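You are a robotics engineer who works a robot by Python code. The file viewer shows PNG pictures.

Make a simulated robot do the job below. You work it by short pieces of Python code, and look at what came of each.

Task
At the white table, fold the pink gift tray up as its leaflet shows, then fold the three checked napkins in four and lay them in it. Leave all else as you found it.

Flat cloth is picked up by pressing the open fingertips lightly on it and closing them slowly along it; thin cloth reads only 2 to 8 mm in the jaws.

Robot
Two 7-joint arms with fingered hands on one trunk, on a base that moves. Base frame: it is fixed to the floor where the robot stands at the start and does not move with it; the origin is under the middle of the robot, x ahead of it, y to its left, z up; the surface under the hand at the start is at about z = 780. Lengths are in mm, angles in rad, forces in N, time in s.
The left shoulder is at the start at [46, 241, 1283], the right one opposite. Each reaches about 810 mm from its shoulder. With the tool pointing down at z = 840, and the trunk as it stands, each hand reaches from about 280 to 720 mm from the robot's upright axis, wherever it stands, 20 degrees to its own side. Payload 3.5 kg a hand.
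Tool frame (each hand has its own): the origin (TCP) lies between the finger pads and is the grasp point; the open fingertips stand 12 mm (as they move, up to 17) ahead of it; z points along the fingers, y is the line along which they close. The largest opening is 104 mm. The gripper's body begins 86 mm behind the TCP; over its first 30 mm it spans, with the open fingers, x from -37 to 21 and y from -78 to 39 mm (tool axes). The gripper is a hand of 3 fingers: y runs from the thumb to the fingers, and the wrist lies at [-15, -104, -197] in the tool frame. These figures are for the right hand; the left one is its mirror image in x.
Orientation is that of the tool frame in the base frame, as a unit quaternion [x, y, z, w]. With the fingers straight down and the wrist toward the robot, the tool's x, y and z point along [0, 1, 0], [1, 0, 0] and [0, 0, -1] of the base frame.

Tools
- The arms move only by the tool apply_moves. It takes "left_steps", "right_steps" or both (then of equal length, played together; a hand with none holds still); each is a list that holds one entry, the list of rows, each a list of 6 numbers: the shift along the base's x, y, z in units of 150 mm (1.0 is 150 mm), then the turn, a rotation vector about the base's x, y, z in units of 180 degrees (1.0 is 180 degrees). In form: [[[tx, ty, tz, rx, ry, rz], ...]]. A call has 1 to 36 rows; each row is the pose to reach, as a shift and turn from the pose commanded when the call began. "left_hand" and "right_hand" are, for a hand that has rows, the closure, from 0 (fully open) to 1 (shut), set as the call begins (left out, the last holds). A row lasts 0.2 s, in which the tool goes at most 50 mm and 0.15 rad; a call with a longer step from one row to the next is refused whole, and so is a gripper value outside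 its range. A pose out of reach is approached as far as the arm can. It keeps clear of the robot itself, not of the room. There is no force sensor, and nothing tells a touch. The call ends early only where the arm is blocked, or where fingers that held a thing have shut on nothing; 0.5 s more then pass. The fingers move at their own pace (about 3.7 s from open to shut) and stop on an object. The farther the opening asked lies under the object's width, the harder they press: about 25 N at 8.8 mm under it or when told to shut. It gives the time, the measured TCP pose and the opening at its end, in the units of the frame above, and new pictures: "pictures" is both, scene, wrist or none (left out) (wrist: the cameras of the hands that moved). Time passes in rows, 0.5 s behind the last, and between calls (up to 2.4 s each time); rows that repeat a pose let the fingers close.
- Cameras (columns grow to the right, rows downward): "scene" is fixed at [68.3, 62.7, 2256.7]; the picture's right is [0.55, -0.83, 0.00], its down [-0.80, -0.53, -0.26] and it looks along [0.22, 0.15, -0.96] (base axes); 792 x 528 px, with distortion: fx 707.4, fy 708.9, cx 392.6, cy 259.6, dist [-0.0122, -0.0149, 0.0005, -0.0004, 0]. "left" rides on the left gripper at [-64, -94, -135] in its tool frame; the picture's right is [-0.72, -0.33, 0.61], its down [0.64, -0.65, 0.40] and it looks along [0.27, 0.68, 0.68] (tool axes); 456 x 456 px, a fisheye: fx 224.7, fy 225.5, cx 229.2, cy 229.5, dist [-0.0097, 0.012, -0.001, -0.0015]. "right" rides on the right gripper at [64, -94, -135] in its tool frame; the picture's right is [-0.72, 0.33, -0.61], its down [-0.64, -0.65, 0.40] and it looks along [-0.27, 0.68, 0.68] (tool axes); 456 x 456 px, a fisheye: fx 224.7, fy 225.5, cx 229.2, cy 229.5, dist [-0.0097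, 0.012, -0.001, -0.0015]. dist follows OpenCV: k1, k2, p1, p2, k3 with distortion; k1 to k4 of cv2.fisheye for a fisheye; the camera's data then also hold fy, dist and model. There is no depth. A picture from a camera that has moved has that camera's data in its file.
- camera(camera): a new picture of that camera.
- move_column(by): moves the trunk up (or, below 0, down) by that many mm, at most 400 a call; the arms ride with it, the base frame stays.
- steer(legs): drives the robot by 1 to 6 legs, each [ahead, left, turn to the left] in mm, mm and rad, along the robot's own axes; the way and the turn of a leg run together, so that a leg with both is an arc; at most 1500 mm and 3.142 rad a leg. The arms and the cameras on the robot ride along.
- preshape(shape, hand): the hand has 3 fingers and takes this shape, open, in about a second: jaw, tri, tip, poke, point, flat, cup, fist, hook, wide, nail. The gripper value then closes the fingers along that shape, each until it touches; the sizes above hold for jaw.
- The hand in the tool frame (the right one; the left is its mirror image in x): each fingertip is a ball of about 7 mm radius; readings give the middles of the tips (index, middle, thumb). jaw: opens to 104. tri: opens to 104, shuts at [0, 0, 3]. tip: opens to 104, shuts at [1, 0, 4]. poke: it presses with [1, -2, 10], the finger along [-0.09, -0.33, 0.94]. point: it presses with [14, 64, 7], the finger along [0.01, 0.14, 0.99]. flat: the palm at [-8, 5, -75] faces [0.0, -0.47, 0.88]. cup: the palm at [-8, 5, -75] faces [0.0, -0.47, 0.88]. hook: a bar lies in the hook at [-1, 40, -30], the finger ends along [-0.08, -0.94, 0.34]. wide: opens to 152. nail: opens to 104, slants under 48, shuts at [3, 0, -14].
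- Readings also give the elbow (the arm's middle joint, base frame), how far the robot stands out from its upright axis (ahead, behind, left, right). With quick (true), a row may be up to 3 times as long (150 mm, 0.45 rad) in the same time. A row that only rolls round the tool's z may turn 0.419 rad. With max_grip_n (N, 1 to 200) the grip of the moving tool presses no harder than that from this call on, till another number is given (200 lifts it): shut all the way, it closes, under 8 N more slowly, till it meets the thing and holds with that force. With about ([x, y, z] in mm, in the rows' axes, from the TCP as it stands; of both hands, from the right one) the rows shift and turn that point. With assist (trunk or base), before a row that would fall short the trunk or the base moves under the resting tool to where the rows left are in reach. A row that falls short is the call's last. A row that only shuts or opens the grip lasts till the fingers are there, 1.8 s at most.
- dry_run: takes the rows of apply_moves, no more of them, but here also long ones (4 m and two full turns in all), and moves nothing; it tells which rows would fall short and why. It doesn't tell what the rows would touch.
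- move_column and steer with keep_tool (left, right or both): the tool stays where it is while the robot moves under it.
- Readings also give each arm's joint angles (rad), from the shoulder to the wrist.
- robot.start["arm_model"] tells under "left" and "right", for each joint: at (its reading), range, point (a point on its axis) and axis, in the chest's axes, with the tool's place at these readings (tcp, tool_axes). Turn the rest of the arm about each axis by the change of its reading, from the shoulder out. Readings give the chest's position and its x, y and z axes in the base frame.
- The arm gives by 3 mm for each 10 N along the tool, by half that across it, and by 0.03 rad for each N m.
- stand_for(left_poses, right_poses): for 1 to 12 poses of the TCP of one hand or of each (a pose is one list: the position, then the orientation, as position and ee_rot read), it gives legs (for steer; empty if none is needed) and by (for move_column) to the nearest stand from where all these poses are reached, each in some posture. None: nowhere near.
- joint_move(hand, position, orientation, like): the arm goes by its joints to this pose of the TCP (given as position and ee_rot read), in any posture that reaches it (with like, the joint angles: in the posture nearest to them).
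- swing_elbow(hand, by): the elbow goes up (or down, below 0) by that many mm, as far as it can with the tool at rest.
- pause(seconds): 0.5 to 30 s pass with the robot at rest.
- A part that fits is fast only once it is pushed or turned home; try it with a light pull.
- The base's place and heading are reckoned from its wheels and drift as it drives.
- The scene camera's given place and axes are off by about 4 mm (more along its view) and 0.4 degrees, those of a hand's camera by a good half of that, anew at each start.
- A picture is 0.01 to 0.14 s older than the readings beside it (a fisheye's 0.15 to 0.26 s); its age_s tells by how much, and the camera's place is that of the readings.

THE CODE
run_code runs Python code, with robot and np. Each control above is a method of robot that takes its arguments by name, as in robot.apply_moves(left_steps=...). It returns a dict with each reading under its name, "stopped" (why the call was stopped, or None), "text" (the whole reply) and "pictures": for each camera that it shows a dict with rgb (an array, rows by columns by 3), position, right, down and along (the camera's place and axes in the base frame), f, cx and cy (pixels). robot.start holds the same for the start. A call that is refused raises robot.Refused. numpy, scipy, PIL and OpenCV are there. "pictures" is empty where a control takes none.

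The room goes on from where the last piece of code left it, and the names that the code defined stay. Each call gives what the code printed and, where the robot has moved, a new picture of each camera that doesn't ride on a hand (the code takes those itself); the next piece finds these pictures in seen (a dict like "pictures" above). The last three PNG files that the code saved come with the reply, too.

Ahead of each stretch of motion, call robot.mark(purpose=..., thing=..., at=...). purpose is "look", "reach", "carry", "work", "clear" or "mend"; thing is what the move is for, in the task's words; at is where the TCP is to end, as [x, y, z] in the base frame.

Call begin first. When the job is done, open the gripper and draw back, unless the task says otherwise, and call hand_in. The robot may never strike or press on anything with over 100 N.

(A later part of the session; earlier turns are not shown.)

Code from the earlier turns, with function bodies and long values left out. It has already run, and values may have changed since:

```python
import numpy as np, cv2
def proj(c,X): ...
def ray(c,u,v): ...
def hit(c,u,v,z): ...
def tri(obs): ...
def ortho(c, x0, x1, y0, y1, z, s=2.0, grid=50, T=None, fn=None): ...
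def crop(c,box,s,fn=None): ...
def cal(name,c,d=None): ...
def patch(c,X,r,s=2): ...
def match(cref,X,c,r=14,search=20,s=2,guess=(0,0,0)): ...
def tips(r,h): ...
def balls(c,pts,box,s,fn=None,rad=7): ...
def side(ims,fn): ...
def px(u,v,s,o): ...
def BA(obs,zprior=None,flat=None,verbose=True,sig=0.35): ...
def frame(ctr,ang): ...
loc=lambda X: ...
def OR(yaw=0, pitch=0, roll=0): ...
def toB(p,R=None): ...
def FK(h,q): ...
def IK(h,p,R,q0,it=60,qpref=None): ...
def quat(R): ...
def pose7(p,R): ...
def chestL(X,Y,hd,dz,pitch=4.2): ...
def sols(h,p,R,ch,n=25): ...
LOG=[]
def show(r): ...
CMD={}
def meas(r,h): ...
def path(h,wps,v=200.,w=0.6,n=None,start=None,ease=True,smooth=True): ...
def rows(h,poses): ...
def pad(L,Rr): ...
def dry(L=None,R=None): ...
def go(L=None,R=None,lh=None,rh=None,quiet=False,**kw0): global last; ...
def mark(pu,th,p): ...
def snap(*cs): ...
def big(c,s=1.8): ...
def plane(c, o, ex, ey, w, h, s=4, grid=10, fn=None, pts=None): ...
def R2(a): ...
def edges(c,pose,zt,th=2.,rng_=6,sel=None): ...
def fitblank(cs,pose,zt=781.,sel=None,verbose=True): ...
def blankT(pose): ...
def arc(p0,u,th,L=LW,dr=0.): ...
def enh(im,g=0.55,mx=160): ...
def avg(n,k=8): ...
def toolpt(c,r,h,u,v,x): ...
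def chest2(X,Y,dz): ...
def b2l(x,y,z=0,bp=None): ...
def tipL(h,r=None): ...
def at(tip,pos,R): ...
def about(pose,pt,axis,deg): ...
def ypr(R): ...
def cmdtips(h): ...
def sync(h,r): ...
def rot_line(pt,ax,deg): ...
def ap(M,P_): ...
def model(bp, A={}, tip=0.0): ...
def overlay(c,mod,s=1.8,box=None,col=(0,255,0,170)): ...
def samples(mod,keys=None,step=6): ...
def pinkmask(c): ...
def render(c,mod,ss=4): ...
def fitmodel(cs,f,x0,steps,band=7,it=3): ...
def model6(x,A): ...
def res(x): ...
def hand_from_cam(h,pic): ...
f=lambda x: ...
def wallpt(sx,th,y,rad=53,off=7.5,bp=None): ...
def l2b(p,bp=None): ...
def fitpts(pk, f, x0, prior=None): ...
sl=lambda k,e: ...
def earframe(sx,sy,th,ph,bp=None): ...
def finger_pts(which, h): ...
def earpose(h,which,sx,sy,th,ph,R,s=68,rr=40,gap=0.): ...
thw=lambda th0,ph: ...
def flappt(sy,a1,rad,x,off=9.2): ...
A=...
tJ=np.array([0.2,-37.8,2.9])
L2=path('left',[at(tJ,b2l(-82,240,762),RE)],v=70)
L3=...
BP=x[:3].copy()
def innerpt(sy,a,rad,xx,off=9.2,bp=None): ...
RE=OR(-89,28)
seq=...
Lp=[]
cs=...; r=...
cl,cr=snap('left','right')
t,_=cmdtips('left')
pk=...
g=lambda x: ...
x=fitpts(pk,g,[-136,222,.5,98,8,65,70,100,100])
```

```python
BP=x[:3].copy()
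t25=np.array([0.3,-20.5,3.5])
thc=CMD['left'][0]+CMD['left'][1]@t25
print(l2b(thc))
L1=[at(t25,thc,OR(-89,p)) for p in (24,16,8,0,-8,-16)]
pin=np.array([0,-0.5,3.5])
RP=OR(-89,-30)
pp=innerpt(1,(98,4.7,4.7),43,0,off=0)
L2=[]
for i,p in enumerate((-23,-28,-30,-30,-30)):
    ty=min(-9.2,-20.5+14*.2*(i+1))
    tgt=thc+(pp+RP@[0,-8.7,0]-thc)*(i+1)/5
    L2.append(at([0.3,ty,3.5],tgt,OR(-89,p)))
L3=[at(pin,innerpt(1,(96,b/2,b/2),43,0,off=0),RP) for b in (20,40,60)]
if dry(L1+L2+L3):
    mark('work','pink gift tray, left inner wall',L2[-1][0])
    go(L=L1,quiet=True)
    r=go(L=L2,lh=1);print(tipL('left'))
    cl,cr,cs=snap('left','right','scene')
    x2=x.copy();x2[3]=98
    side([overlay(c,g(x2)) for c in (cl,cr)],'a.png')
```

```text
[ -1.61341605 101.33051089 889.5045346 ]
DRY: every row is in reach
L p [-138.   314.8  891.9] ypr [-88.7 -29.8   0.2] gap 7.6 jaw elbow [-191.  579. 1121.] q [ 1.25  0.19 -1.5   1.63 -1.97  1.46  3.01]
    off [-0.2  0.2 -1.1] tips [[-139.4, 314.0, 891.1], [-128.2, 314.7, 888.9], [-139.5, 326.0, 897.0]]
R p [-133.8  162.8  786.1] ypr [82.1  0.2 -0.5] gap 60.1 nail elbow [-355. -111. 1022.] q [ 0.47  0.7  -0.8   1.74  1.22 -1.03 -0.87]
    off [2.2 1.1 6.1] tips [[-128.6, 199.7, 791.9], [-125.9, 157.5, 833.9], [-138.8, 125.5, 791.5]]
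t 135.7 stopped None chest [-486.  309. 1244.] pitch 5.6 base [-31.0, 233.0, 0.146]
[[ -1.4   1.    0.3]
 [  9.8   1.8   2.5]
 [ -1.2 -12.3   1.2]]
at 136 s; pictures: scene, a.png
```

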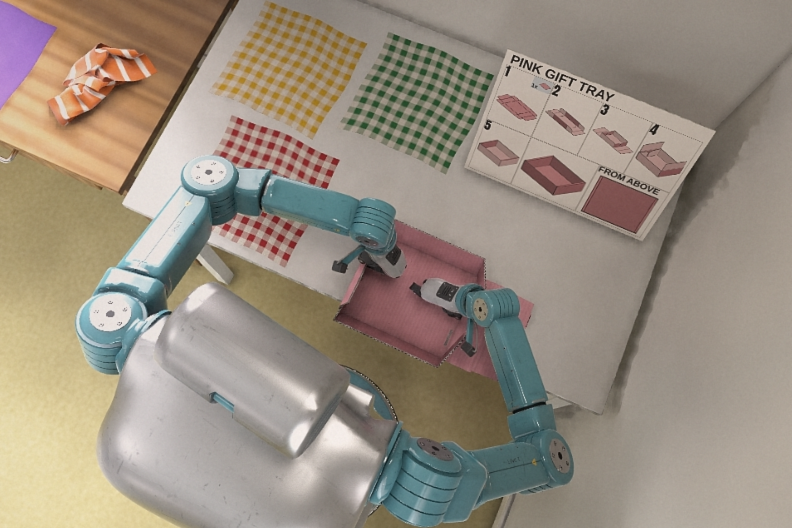

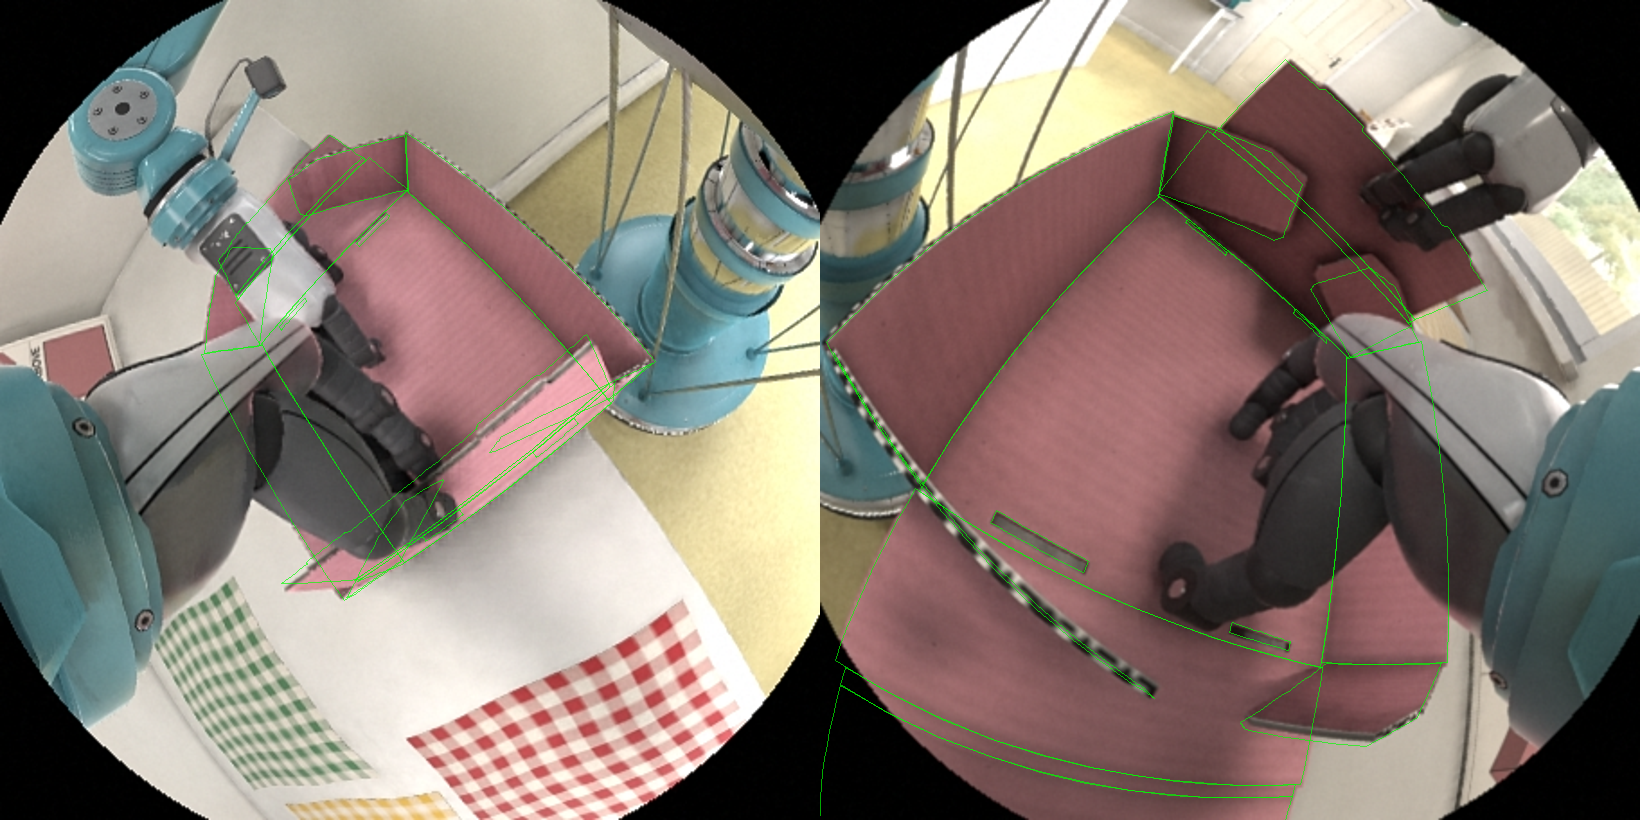

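```python
import inspect
cl,cr,cs=snap('left','right','scene')
side([big(cl),big(cr)],'a.png')
uv=proj(cs,toB([BP[0],BP[1],800]));print(uv)
crop(cs,(int(uv[0]-130),int(uv[1]-130),int(uv[0]+130),int(uv[1]+130)),4,'b.png')
print(cmdtips('left')[0].round(1), cmdtips('right')[0].round(1))
print(BP, CMD)
```

```text
[409.3180501 290.5882372]
[[-139.6  313.5  891. ]
 [-128.5  313.9  889. ]
 [-138.9  325.5  897. ]] [[-130.7  198.1  785. ]
 [-127.5  156.2  827. ]
 [-141.2  123.8  786. ]]
[-136.11382791  221.86211251    0.89840894] {'left': (array([-137.86327697,  314.53728715,  893.03641994]), array([[ 0.9998477 ,  0.01511423, -0.0087262 ],
       [ 0.01745241, -0.8658935 ,  0.49992385],
       [ 0.        , -0.5       , -0.8660254 ]])), 'right': (array([-135.99450926,  161.66873167,  780.        ]), array([[-0.99026807,  0.1391731 ,  0.        ],
       [ 0.1391731 ,  0.99026807,  0.        ],
       [ 0.        ,  0.        , -1.        ]]))}
at 136 s; pictures: scene, a.png, b.png
```

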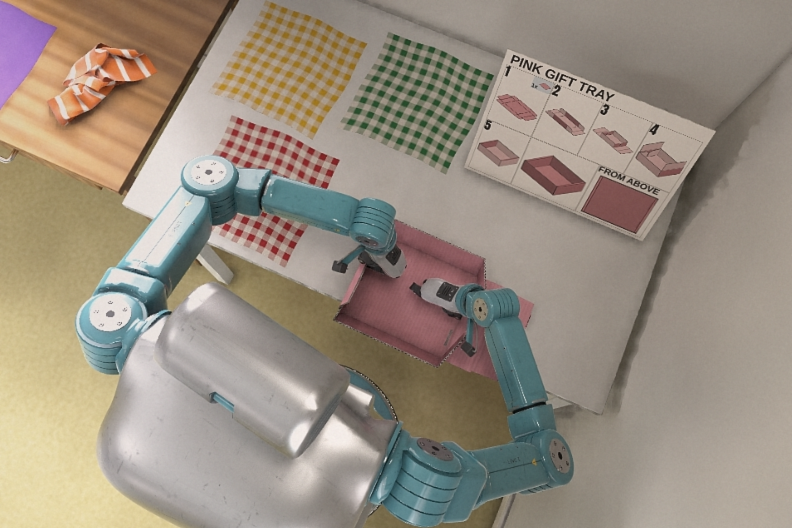

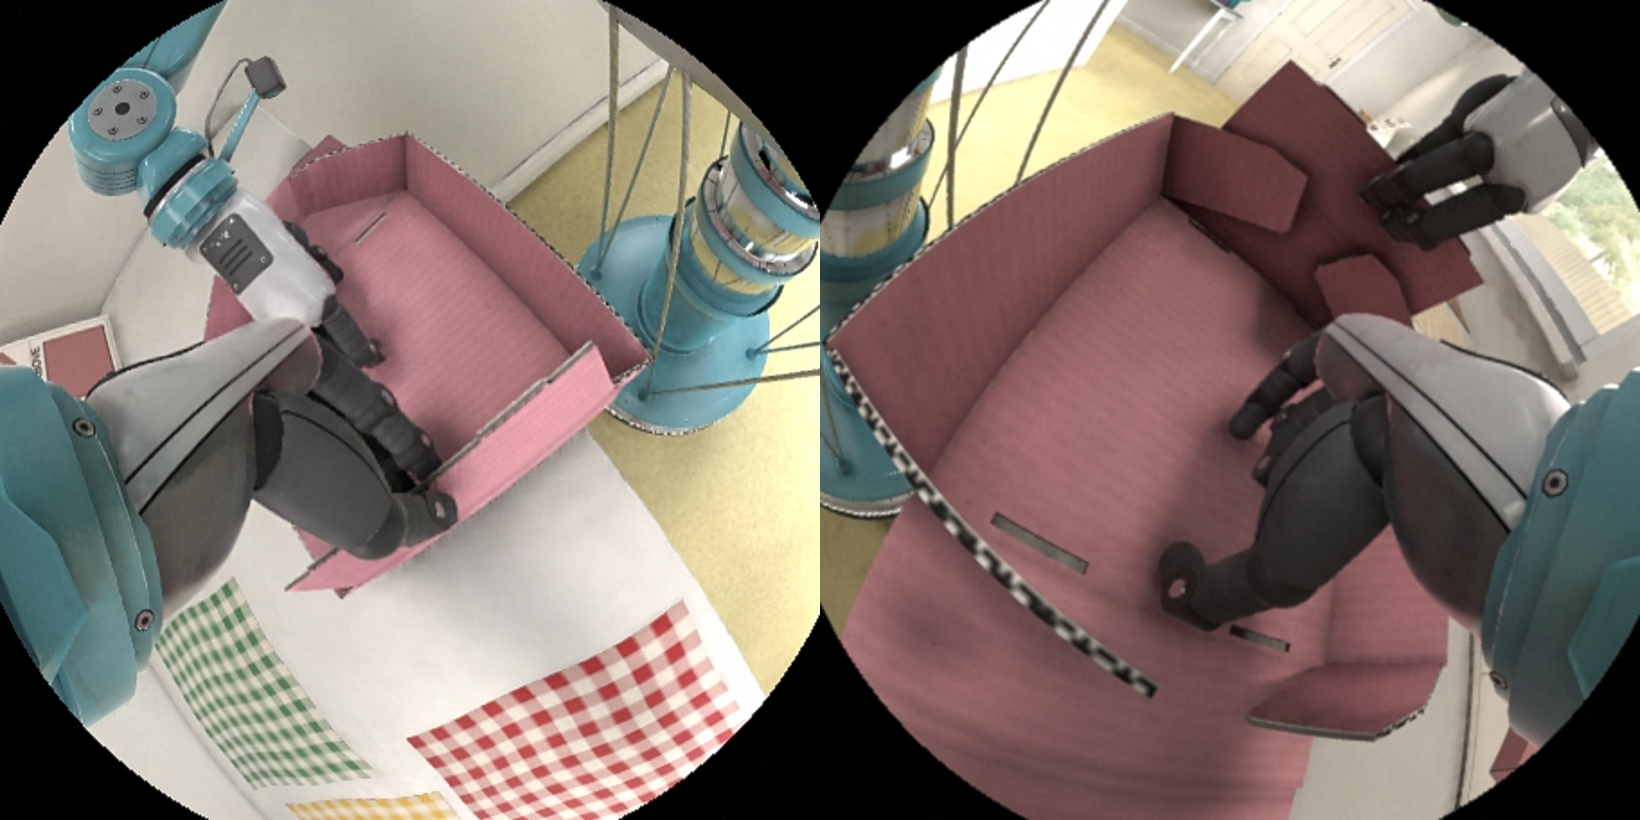

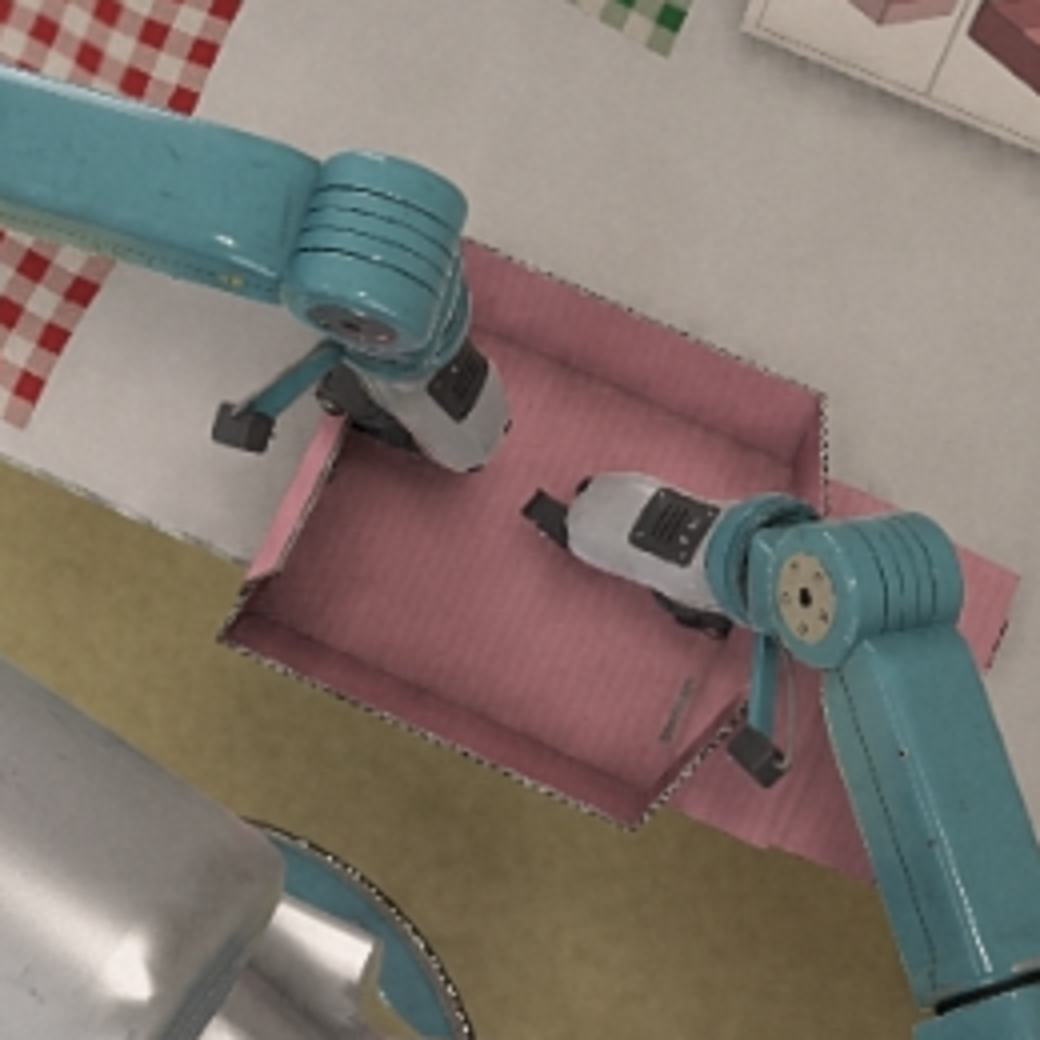

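```python
L3=[at(pin,innerpt(1,(96,b/2,b/2),r_,0,off=0),RP) for b,r_ in ((20,41),(32,40),(44,40))]
print([l[0].round(1) for l in L3])
L=path('left',L3,v=30,n=5)
if dry(L):
    mark('work','pink gift tray: fold the left inner wall over the ears',L[-1][0])
    r=go(L)
    cl,cr,cs=snap('left','right','scene')
    side([big(cl),big(cr)],'a.png')
    print(r['left_fingertips'])
```

```text
[array([-137.5,  311.3,  889. ]), array([-137.4,  304. ,  883.5]), array([-137.3,  297.3,  877.4])]
DRY: every row is in reach
L p [-137.   294.3  881. ] ypr [-88.9 -30.    0.2] gap 2.8 jaw elbow [-191.  557. 1117.] q [ 1.24  0.11 -1.51  1.54 -1.98  1.45  3.  ]
    off [ 0.3 -3.   3.6] tips [[-142.1, 293.8, 878.9], [-127.2, 295.1, 878.2], [-138.3, 304.4, 886.1]]
R p [-133.9  162.5  786. ] ypr [82.1 -0.  -0.5] gap 60.1 nail elbow [-355. -111. 1022.] q [ 0.47  0.7  -0.81  1.74  1.22 -1.03 -0.86]
    off [2.1 0.8 6. ] tips [[-128.7, 199.4, 791.7], [-126.0, 157.4, 833.8], [-138.9, 125.2, 791.5]]
t 137.2 stopped None chest [-486.  308. 1244.] pitch 5.6 base [-31.0, 232.9, 0.146]
[[-5.1, 1.4, 1.6], [9.8, 0.9, 2.8], [-1.1, -11.3, 0.6]]
at 137 s; pictures: scene, a.png
```

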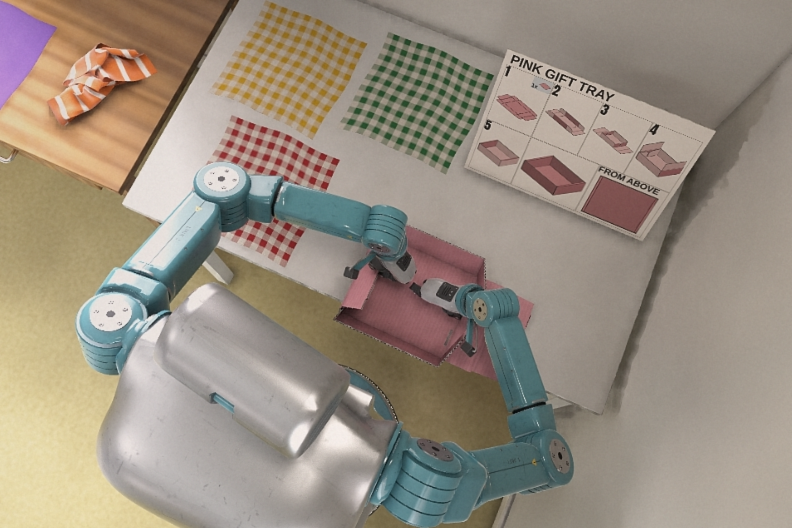

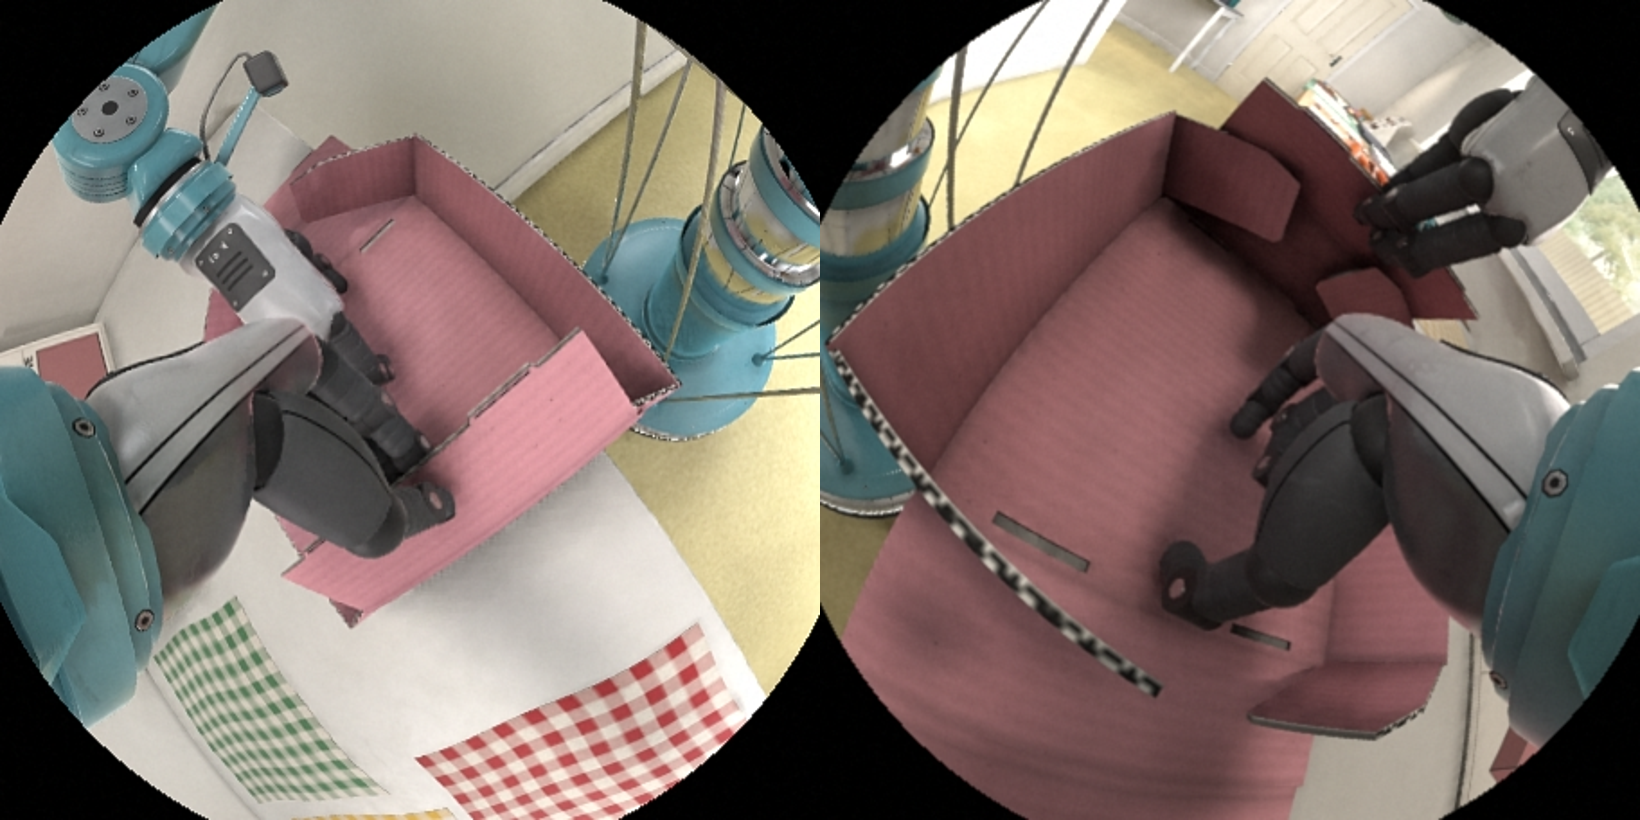

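```python
def fA(x): return model(BP,{'L':(x[0],x[1]/2,x[1]/2),'N':x[2],'F':x[3],'NL':x[4],'FL':x[5],'NR':67,'FR':71})
pk=[(cr,(448,79),1.8,lambda m:m['Li'][10]),(cr,(656,318),1.8,lambda m:m['Li'][1]),(cl,(580,328),1.8,lambda m:m['Li'][10]),(cl,(281,574),1.8,lambda m:m['Li'][1]),
    (cr,(354,112),1.8,lambda m:m['N'][1]),(cl,(681,383),1.8,lambda m:m['N'][1]),(cr,(479,186),1.8,lambda m:m['NL'][3]),(cr,(463,241),1.8,lambda m:m['NL'][4]),(cr,(497,286),1.8,lambda m:m['FL'][3])]
x=fitpts(pk,fA,[100,35,64,69,110,110],prior=np.array([30,30,30,5,30,30.]))
side([overlay(cl,fA(x)),overlay(cr,fA(x))],'a.png')
```

```text
[ 98.1  33.4  64.5  89.7 106.6 116.5] rms 1.5
at 137 s; pictures: a.png
```

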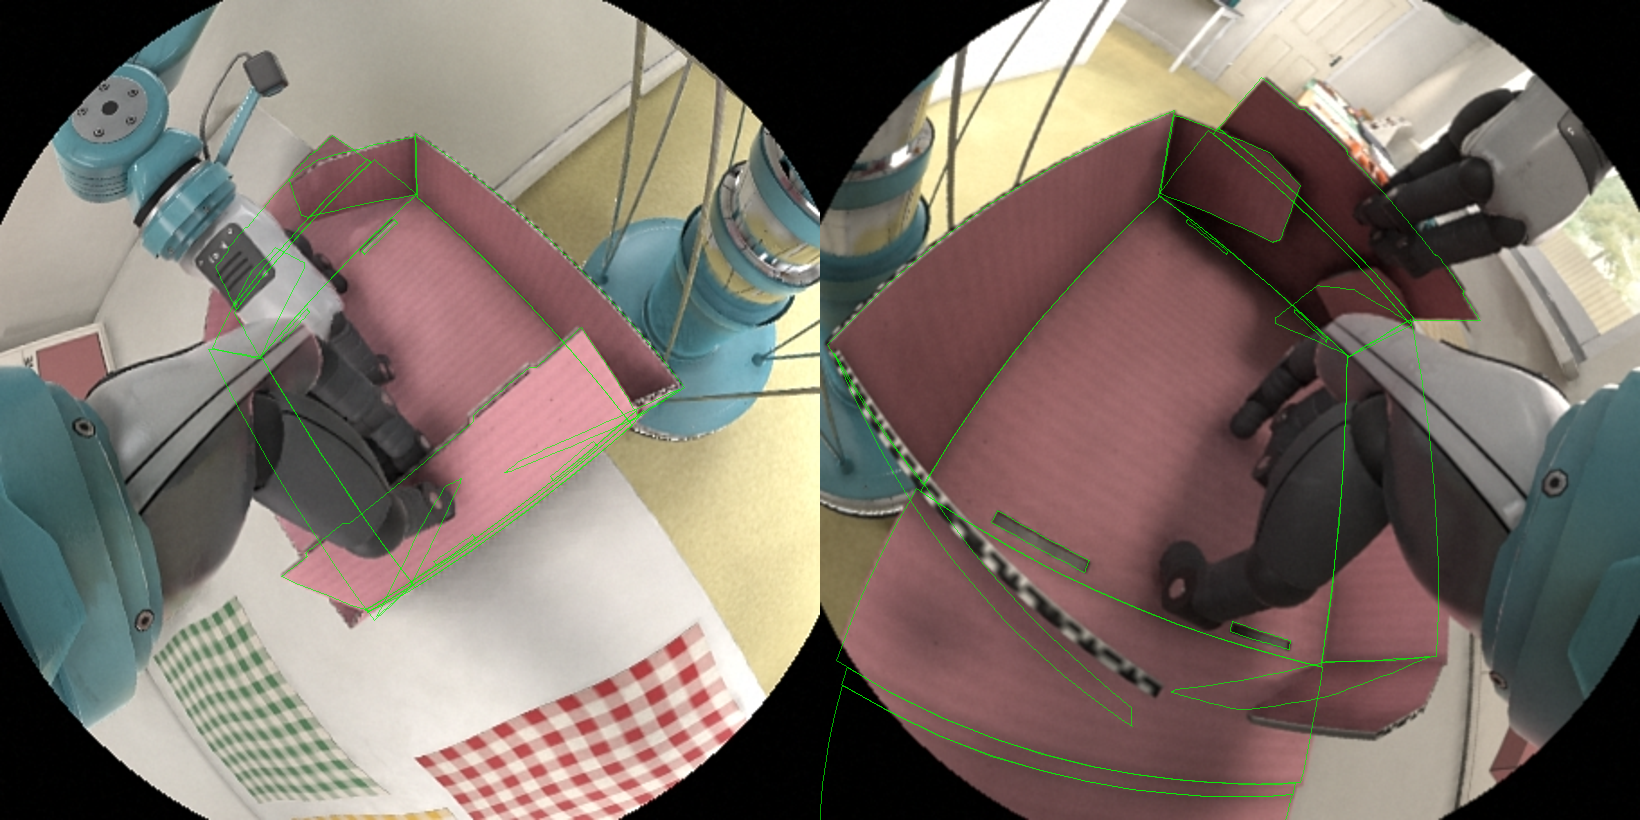

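```python
p0=CMD['left'][0]
L=path('left',[(p0+[0.1,-5,-6.5],RP),(p0+[0.2,-9,-14.5],RP)],v=30,n=3)
if dry(L):
    mark('work','pink gift tray: fold the left inner wall over the ears',L[-1][0])
    r=go(L)
    cl,cr,cs=snap('left','right','scene')
    side([big(cl),big(cr)],'a.png')
    print(r['left_fingertips'])
```

```text
DRY: every row is in reach
L p [-136.5  285.6  867.8] ypr [-88.8 -30.5   0.1] gap 3.6 jaw elbow [-194.  545. 1111.] q [ 1.22  0.08 -1.53  1.48 -2.    1.43  2.99]
    off [ 0.6 -2.8  4.9] tips [[-142.1, 285.3, 864.5], [-127.7, 285.2, 863.8], [-137.4, 294.7, 872.2]]
R p [-134.   162.6  786.1] ypr [82.   0.2 -0.5] gap 60.1 nail elbow [-355. -111. 1022.] q [ 0.47  0.7  -0.81  1.74  1.22 -1.03 -0.86]
    off [2.  0.9 6.1] tips [[-128.7, 199.5, 791.9], [-126.1, 157.4, 833.9], [-139.1, 125.3, 791.5]]
t 138.2 stopped None chest [-486.  308. 1244.] pitch 5.6 base [-31.0, 233.0, 0.146]
[[-5.6, 1.8, 2.7], [8.8, 2.5, 3.2], [-0.7, -10.1, 0.8]]
at 138 s; pictures: scene, a.png
```

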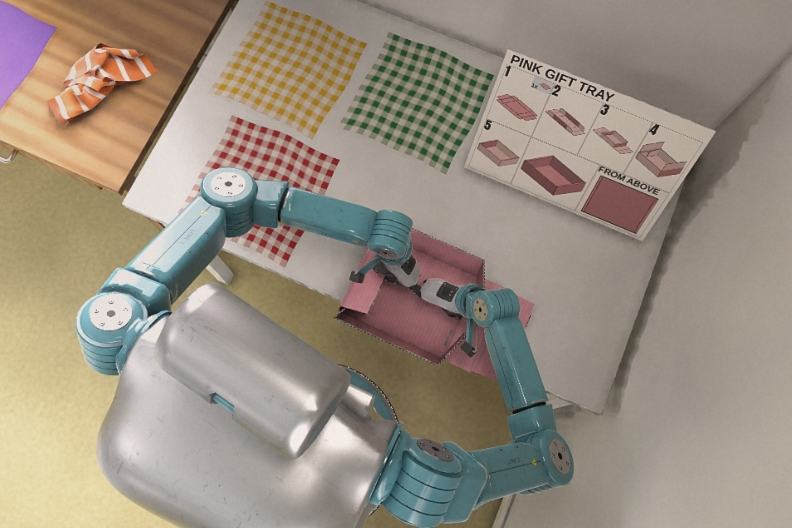

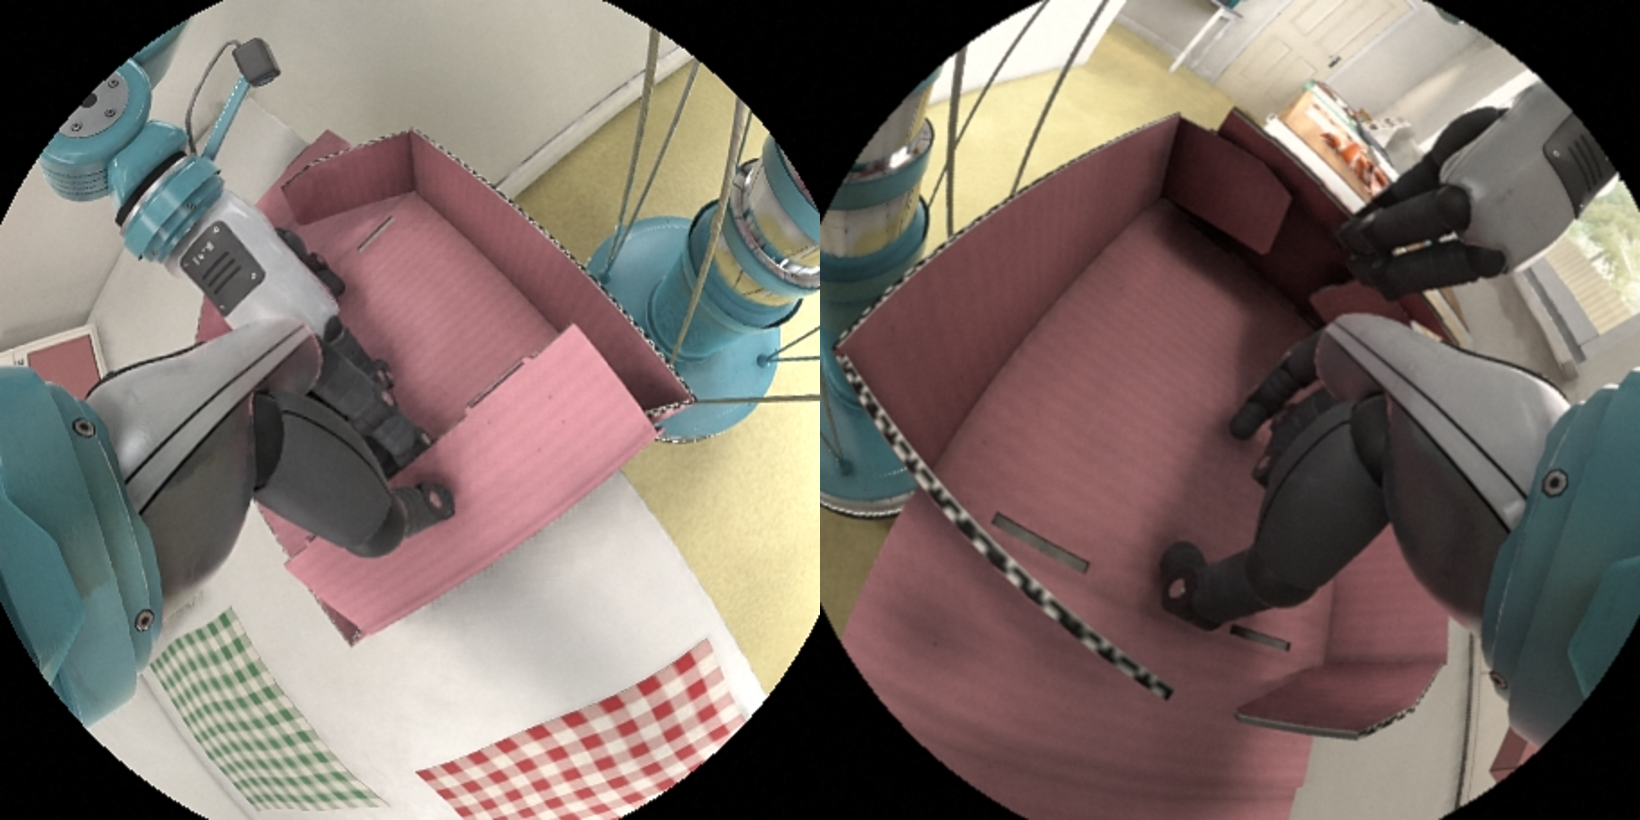

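```python
pk=[(cr,(412,107),1.8,lambda m:m['Li'][10]),(cl,(574,324),1.8,lambda m:m['Li'][10]),(cl,(286,565),1.8,lambda m:m['Li'][1]),(cl,(657,433),1.8,lambda m:m['Ls'][2]),
    (cr,(358,114),1.8,lambda m:m['N'][1]),(cl,(694,401),1.8,lambda m:m['N'][1]),(cl,(353,645),1.8,lambda m:m['F'][1]),(cr,(471,195),1.8,lambda m:m['NL'][3]),(cr,(450,255),1.8,lambda m:m['NL'][4]),(cr,(488,300),1.8,lambda m:m['FL'][3])]
x=fitpts(pk,fA,[100,55,64,69,110,110],prior=np.array([30,30,30,30,30,30.]))
side([overlay(cl,fA(x)),overlay(cr,fA(x))],'a.png')
crop(cr,(180,30,400,220),6,'b.png')
print(l2b(loc(tips(r,'left'))) if True else 0)
```

```text
[ 94.6  59.6  67.5  90.4 114.7 121. ] rms 2.93
Traceback (most recent call last):
  File "code76", line 6, in <module>
    print(l2b(loc(tips(r,'left'))) if True else 0)
          ~~~^^^^^^^^^^^^^^^^^^^^^
  File "code46", line 9, in l2b
    return np.r_[R2(-bp[2])@(np.array(p[:2])-bp[:2]),p[2]]
                             ~~~~~~~~~~~~~~~^~~~~~~
ValueError: operands could not be broadcast together with shapes (2,3) (2,)
at 138 s; pictures: a.png, b.png
```

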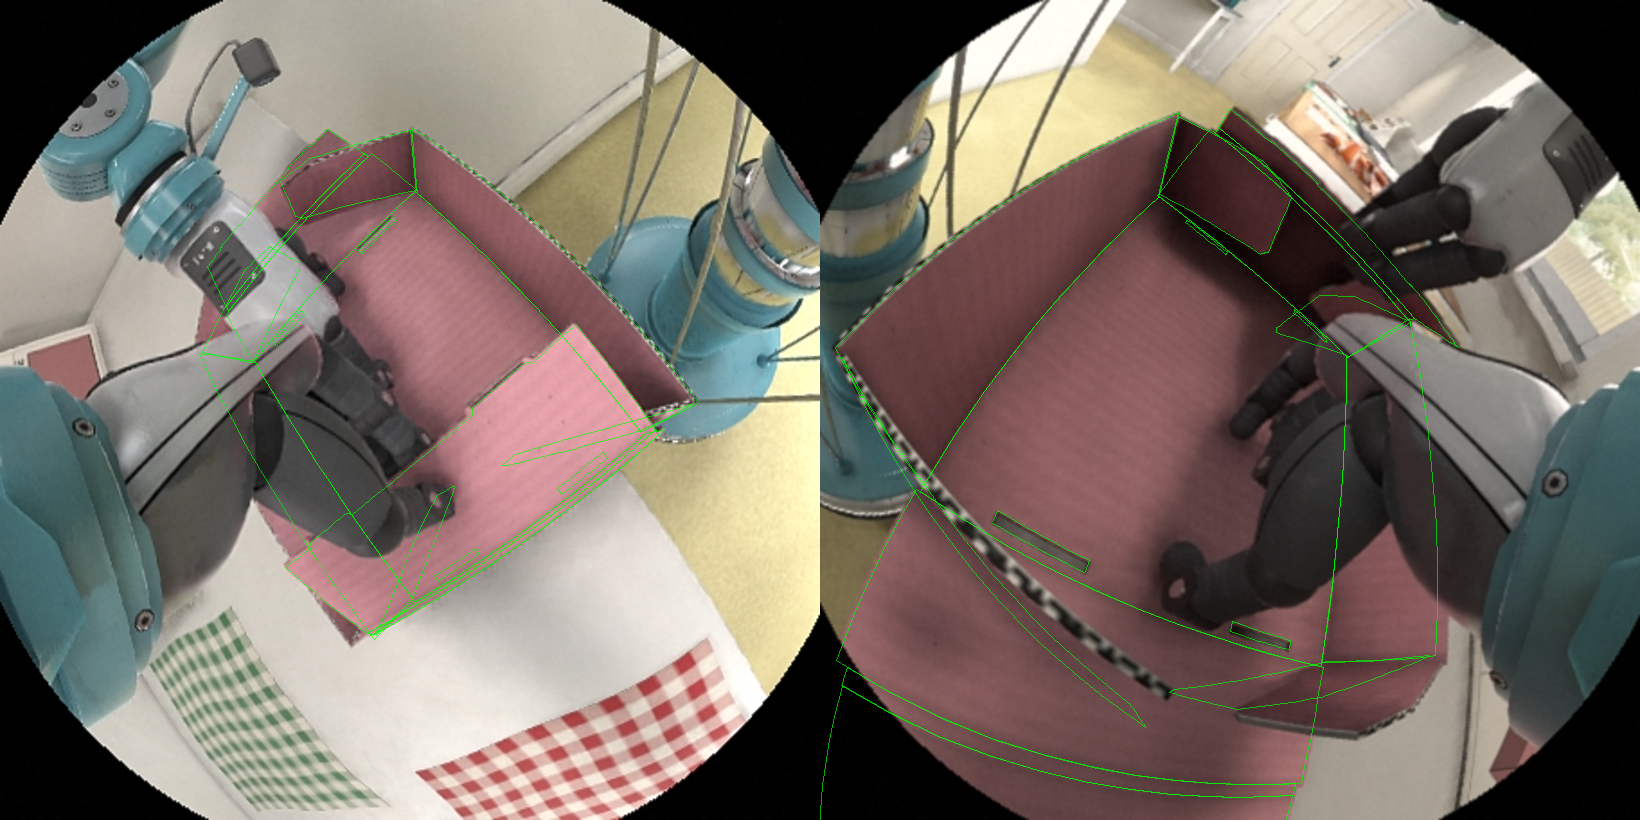

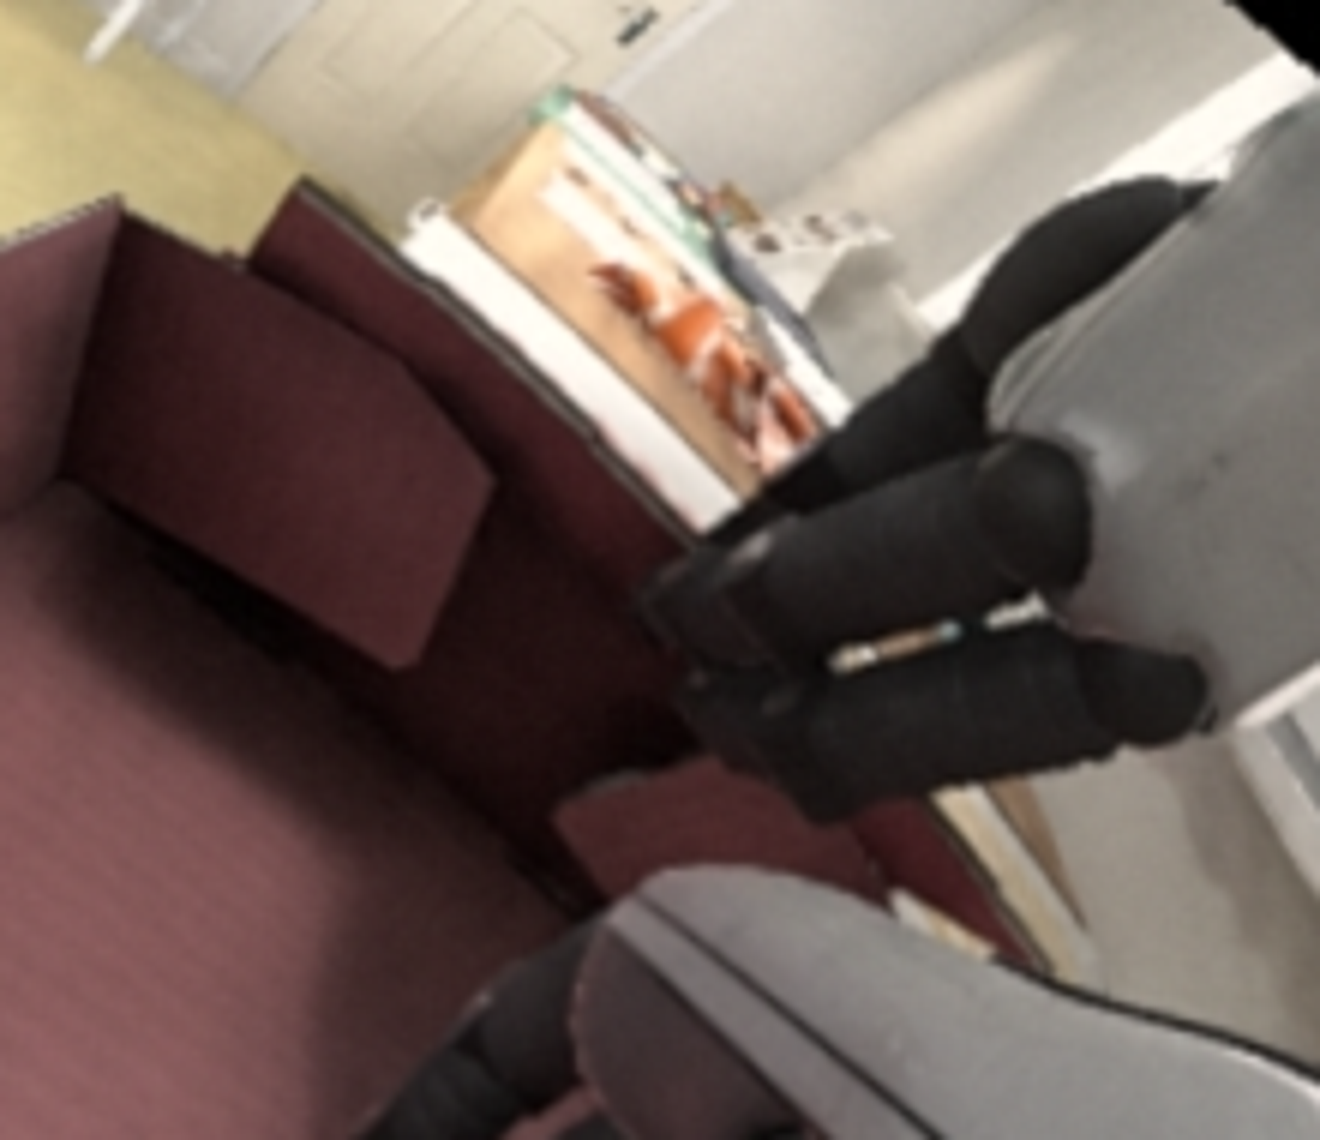

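```python
print(t25,tJ,pin)
for c in (1,0.9,0.76,0.5):
    try:
        d=robot.dry_run(left_steps=[[[0,0,0,0,0,0]]],left_hand=c)
        k=[x for x in d if 'fingertips at the last' in x and x.startswith('left')][0]
        print(c,((loc(np.array(d[k]))-CMD['left'][0])@CMD['left'][1]).round(1).tolist())
    except Exception as e: print(c,e)
seen_=set()
for q in LOG:
    for h in ('left','right'):
        if q[h+'_shape']=='jaw':
            key=(h,round(q[h+'_finger_gap']/3))
            if key not in seen_: seen_.add(key);print(h,q[h+'_finger_gap'],q[h+'_fingertips'])
```

```text
[  0.3 -20.5   3.5] [  0.2 -37.8   2.9] [ 0.  -0.5  3.5]
1 [[-6.2, 2.9, 4.0], [9.1, 2.4, 4.3], [-1.6, -9.3, 1.8]]
0.9 [[-6.2, 2.9, 4.0], [9.1, 2.4, 4.3], [-1.6, -9.3, 1.8]]
0.76 [[-6.2, 2.9, 4.0], [9.1, 2.4, 4.3], [-1.6, -9.3, 1.8]]
0.5 [[-6.2, 2.9, 4.0], [9.1, 2.4, 4.3], [-1.6, -9.3, 1.8]]
left 103.7 [[-6.1, 58.0, 2.5], [11.6, 59.1, 4.1], [-0.2, -59.4, 1.7]]
right 103.6 [[5.7, 58.1, 3.0], [-11.3, 58.8, 4.0], [0.2, -59.2, 2.3]]
right 59.2 [[6.2, 36.6, 4.2], [-10.9, 37.2, 3.8], [0.1, -37.2, 2.9]]
left 60.3 [[-6.0, 37.6, 4.3], [11.0, 37.5, 4.1], [0.4, -38.1, 2.9]]
left 18.1 [[-6.0, 14.4, 4.0], [10.9, 13.9, 2.4], [0.4, -17.0, 3.5]]
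left 23.0 [[-5.7, 18.6, 3.6], [10.6, 18.7, 3.9], [-0.7, -21.2, 3.9]]
left 7.6 [[-1.4, 1.0, 0.3], [9.8, 1.8, 2.5], [-1.2, -12.3, 1.2]]
left 2.8 [[-5.1, 1.4, 1.6], [9.8, 0.9, 2.8], [-1.1, -11.3, 0.6]]
at 138 s; pictures: scene
```

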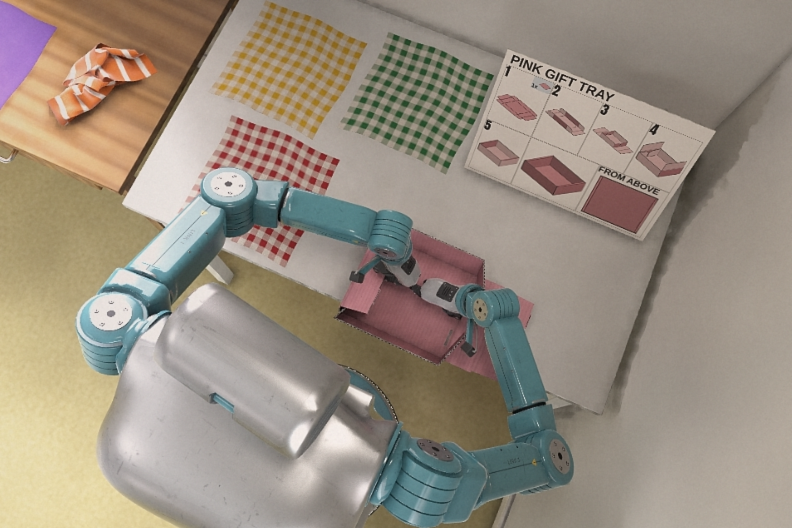

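```python
th0=CMD['left'][0]+CMD['left'][1]@np.array([-0.7,-10.1,0.8]);print(th0)
th1=np.array([th0[0],292,857.])
pit=[-30,-28,-22,-14,-6,2,10,17,20]
fo=[0.05,0.2,0.45,0.7,0.9,1,1,1,1]
fz=[0.05,0.15,0.3,0.45,0.6,0.75,0.88,0.97,1]
L=[at(np.array([-0.7,-10.1,0.8])*(1-a)+np.array([0.3,-20.5,2.5])*a,th0*(1-b)+th1*b,OR(-89,p)) for p,a,b in zip(pit,fo,fz)]
if dry(L):
    mark('work','pink gift tray: fold the left inner wall over the ears',L[-1][0])
    r=go(L,lh=1-25/104)
    cl,cr,cs=snap('left','right','scene')
    side([big(cl),big(cr)],'a.png')
    print(r['left_fingertips'])
```

```text
[-137.95307377  297.47223078  867.24107269]
DRY: every row is in reach
L p [-135.6  278.1  875.8] ypr [-88.8  19.    0.1] gap 29.3 jaw elbow [-269.  677. 1052.] q [ 0.87  0.52 -1.25  1.73 -1.67  0.71  2.41]
    off [2.3 4.5 9.4] tips [[-141.5, 258.4, 879.1], [-124.6, 259.6, 878.2], [-136.9, 303.4, 863.9]]
R p [-134.3  162.9  786. ] ypr [81.8 -0.1 -0.5] gap 59.9 nail elbow [-355. -110. 1023.] q [ 0.47  0.7  -0.81  1.74  1.22 -1.03 -0.86]
    off [1.6 1.2 6. ] tips [[-129.0, 199.8, 791.6], [-126.5, 157.9, 833.8], [-138.1, 125.7, 792.9]]
t 140.5 stopped None chest [-487.  310. 1245.] pitch 5.5 base [-31.0, 233.1, 0.146]
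[[-6.3, 19.6, 3.2], [10.7, 18.5, 3.8], [-0.8, -27.8, 3.0]]
at 140 s; pictures: scene, a.png
```

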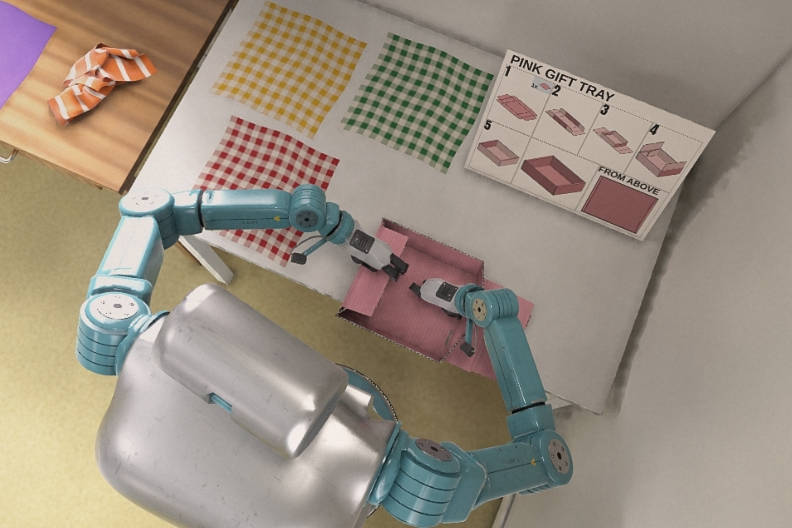

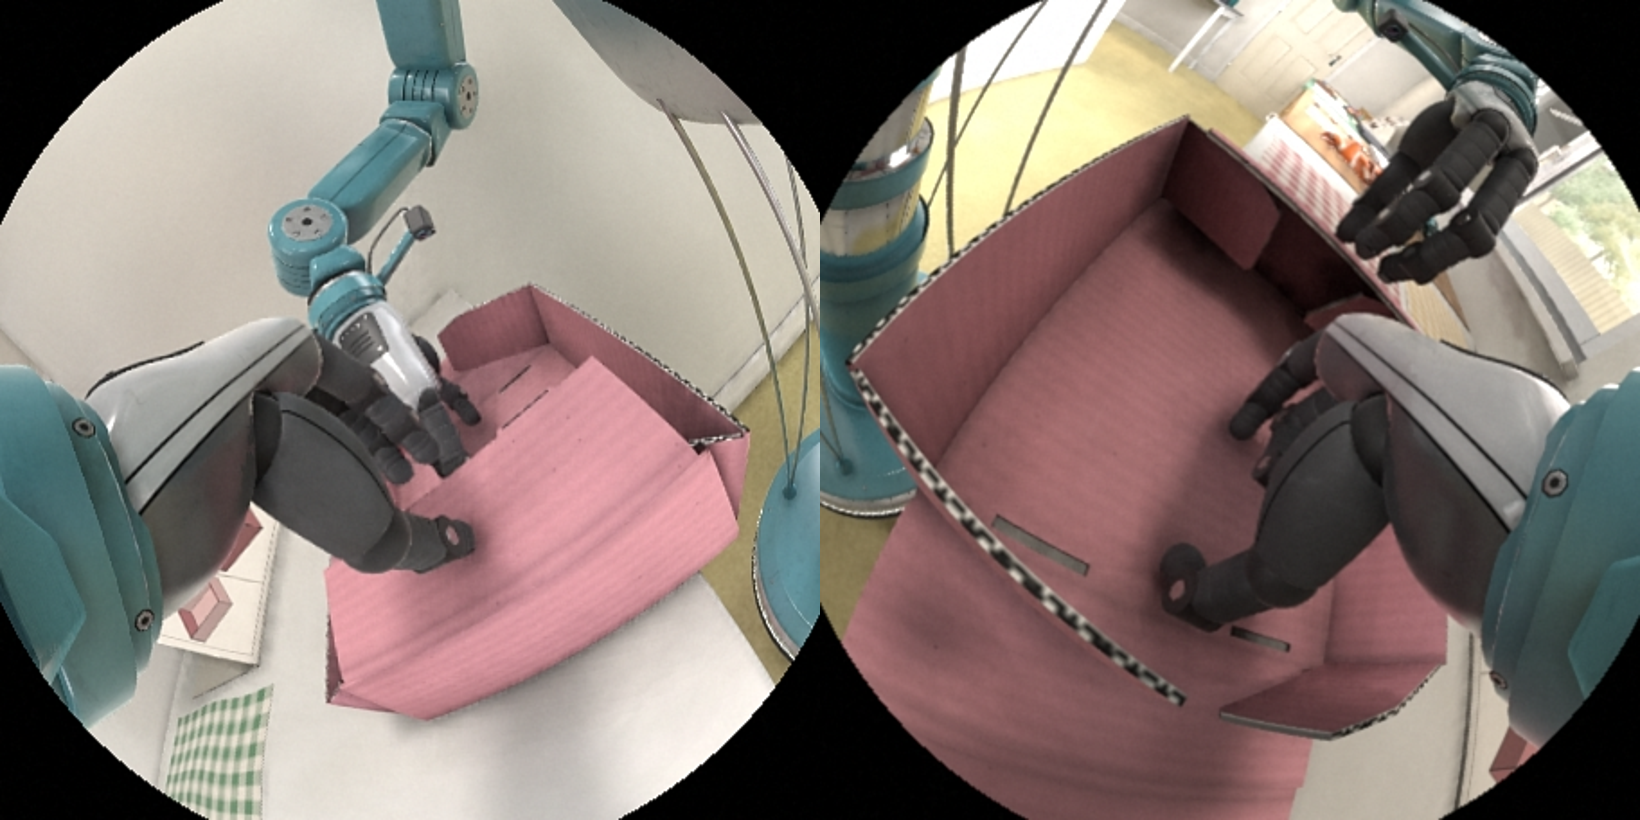

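```python
side([crop(cl,(260,160,440,330),4.5),crop(cl,(160,280,330,420),4.5)],'b.png')
def fA(x): return model(BP,{'L':(x[0],x[1]/2,x[1]/2),'N':x[2],'F':x[3],'NL':x[4],'FL':x[5],'NR':67,'FR':71})
pk=[(cr,(390,130),1.8,lambda m:m['Li'][10]),(cl,(591,356),1.8,lambda m:m['Li'][10]),(cl,(325,569),1.8,lambda m:m['Li'][1]),(cl,(709,450),1.8,lambda m:m['L'][2]),(cl,(738,520),1.8,lambda m:m['L'][3]),
    (cr,(368,116),1.8,lambda m:m['N'][1]),(cl,(749,431),1.8,lambda m:m['N'][1]),(cl,(326,701),1.8,lambda m:m['F'][1]),(cr,(460,212),1.8,lambda m:m['NL'][3]),(cr,(432,270),1.8,lambda m:m['NL'][4]),(cr,(486,318),1.8,lambda m:m['FL'][3])]
x=fitpts(pk[:-1],fA,[95,70,70,75,115,115],prior=np.array([30,30,30,30,30,30.]))
side([overlay(cl,fA(x)),overlay(cr,fA(x))],'a.png')
print(cmdtips('left')[0].round(1))
```

```text
[ 99.6  65.4  73.1  75.8 123.7 115. ] rms 2.08
[[-143.9  254.5  868. ]
 [-126.8  254.1  868. ]
 [-139.7  298.3  853. ]]
at 140 s; pictures: scene, b.png, a.png
```

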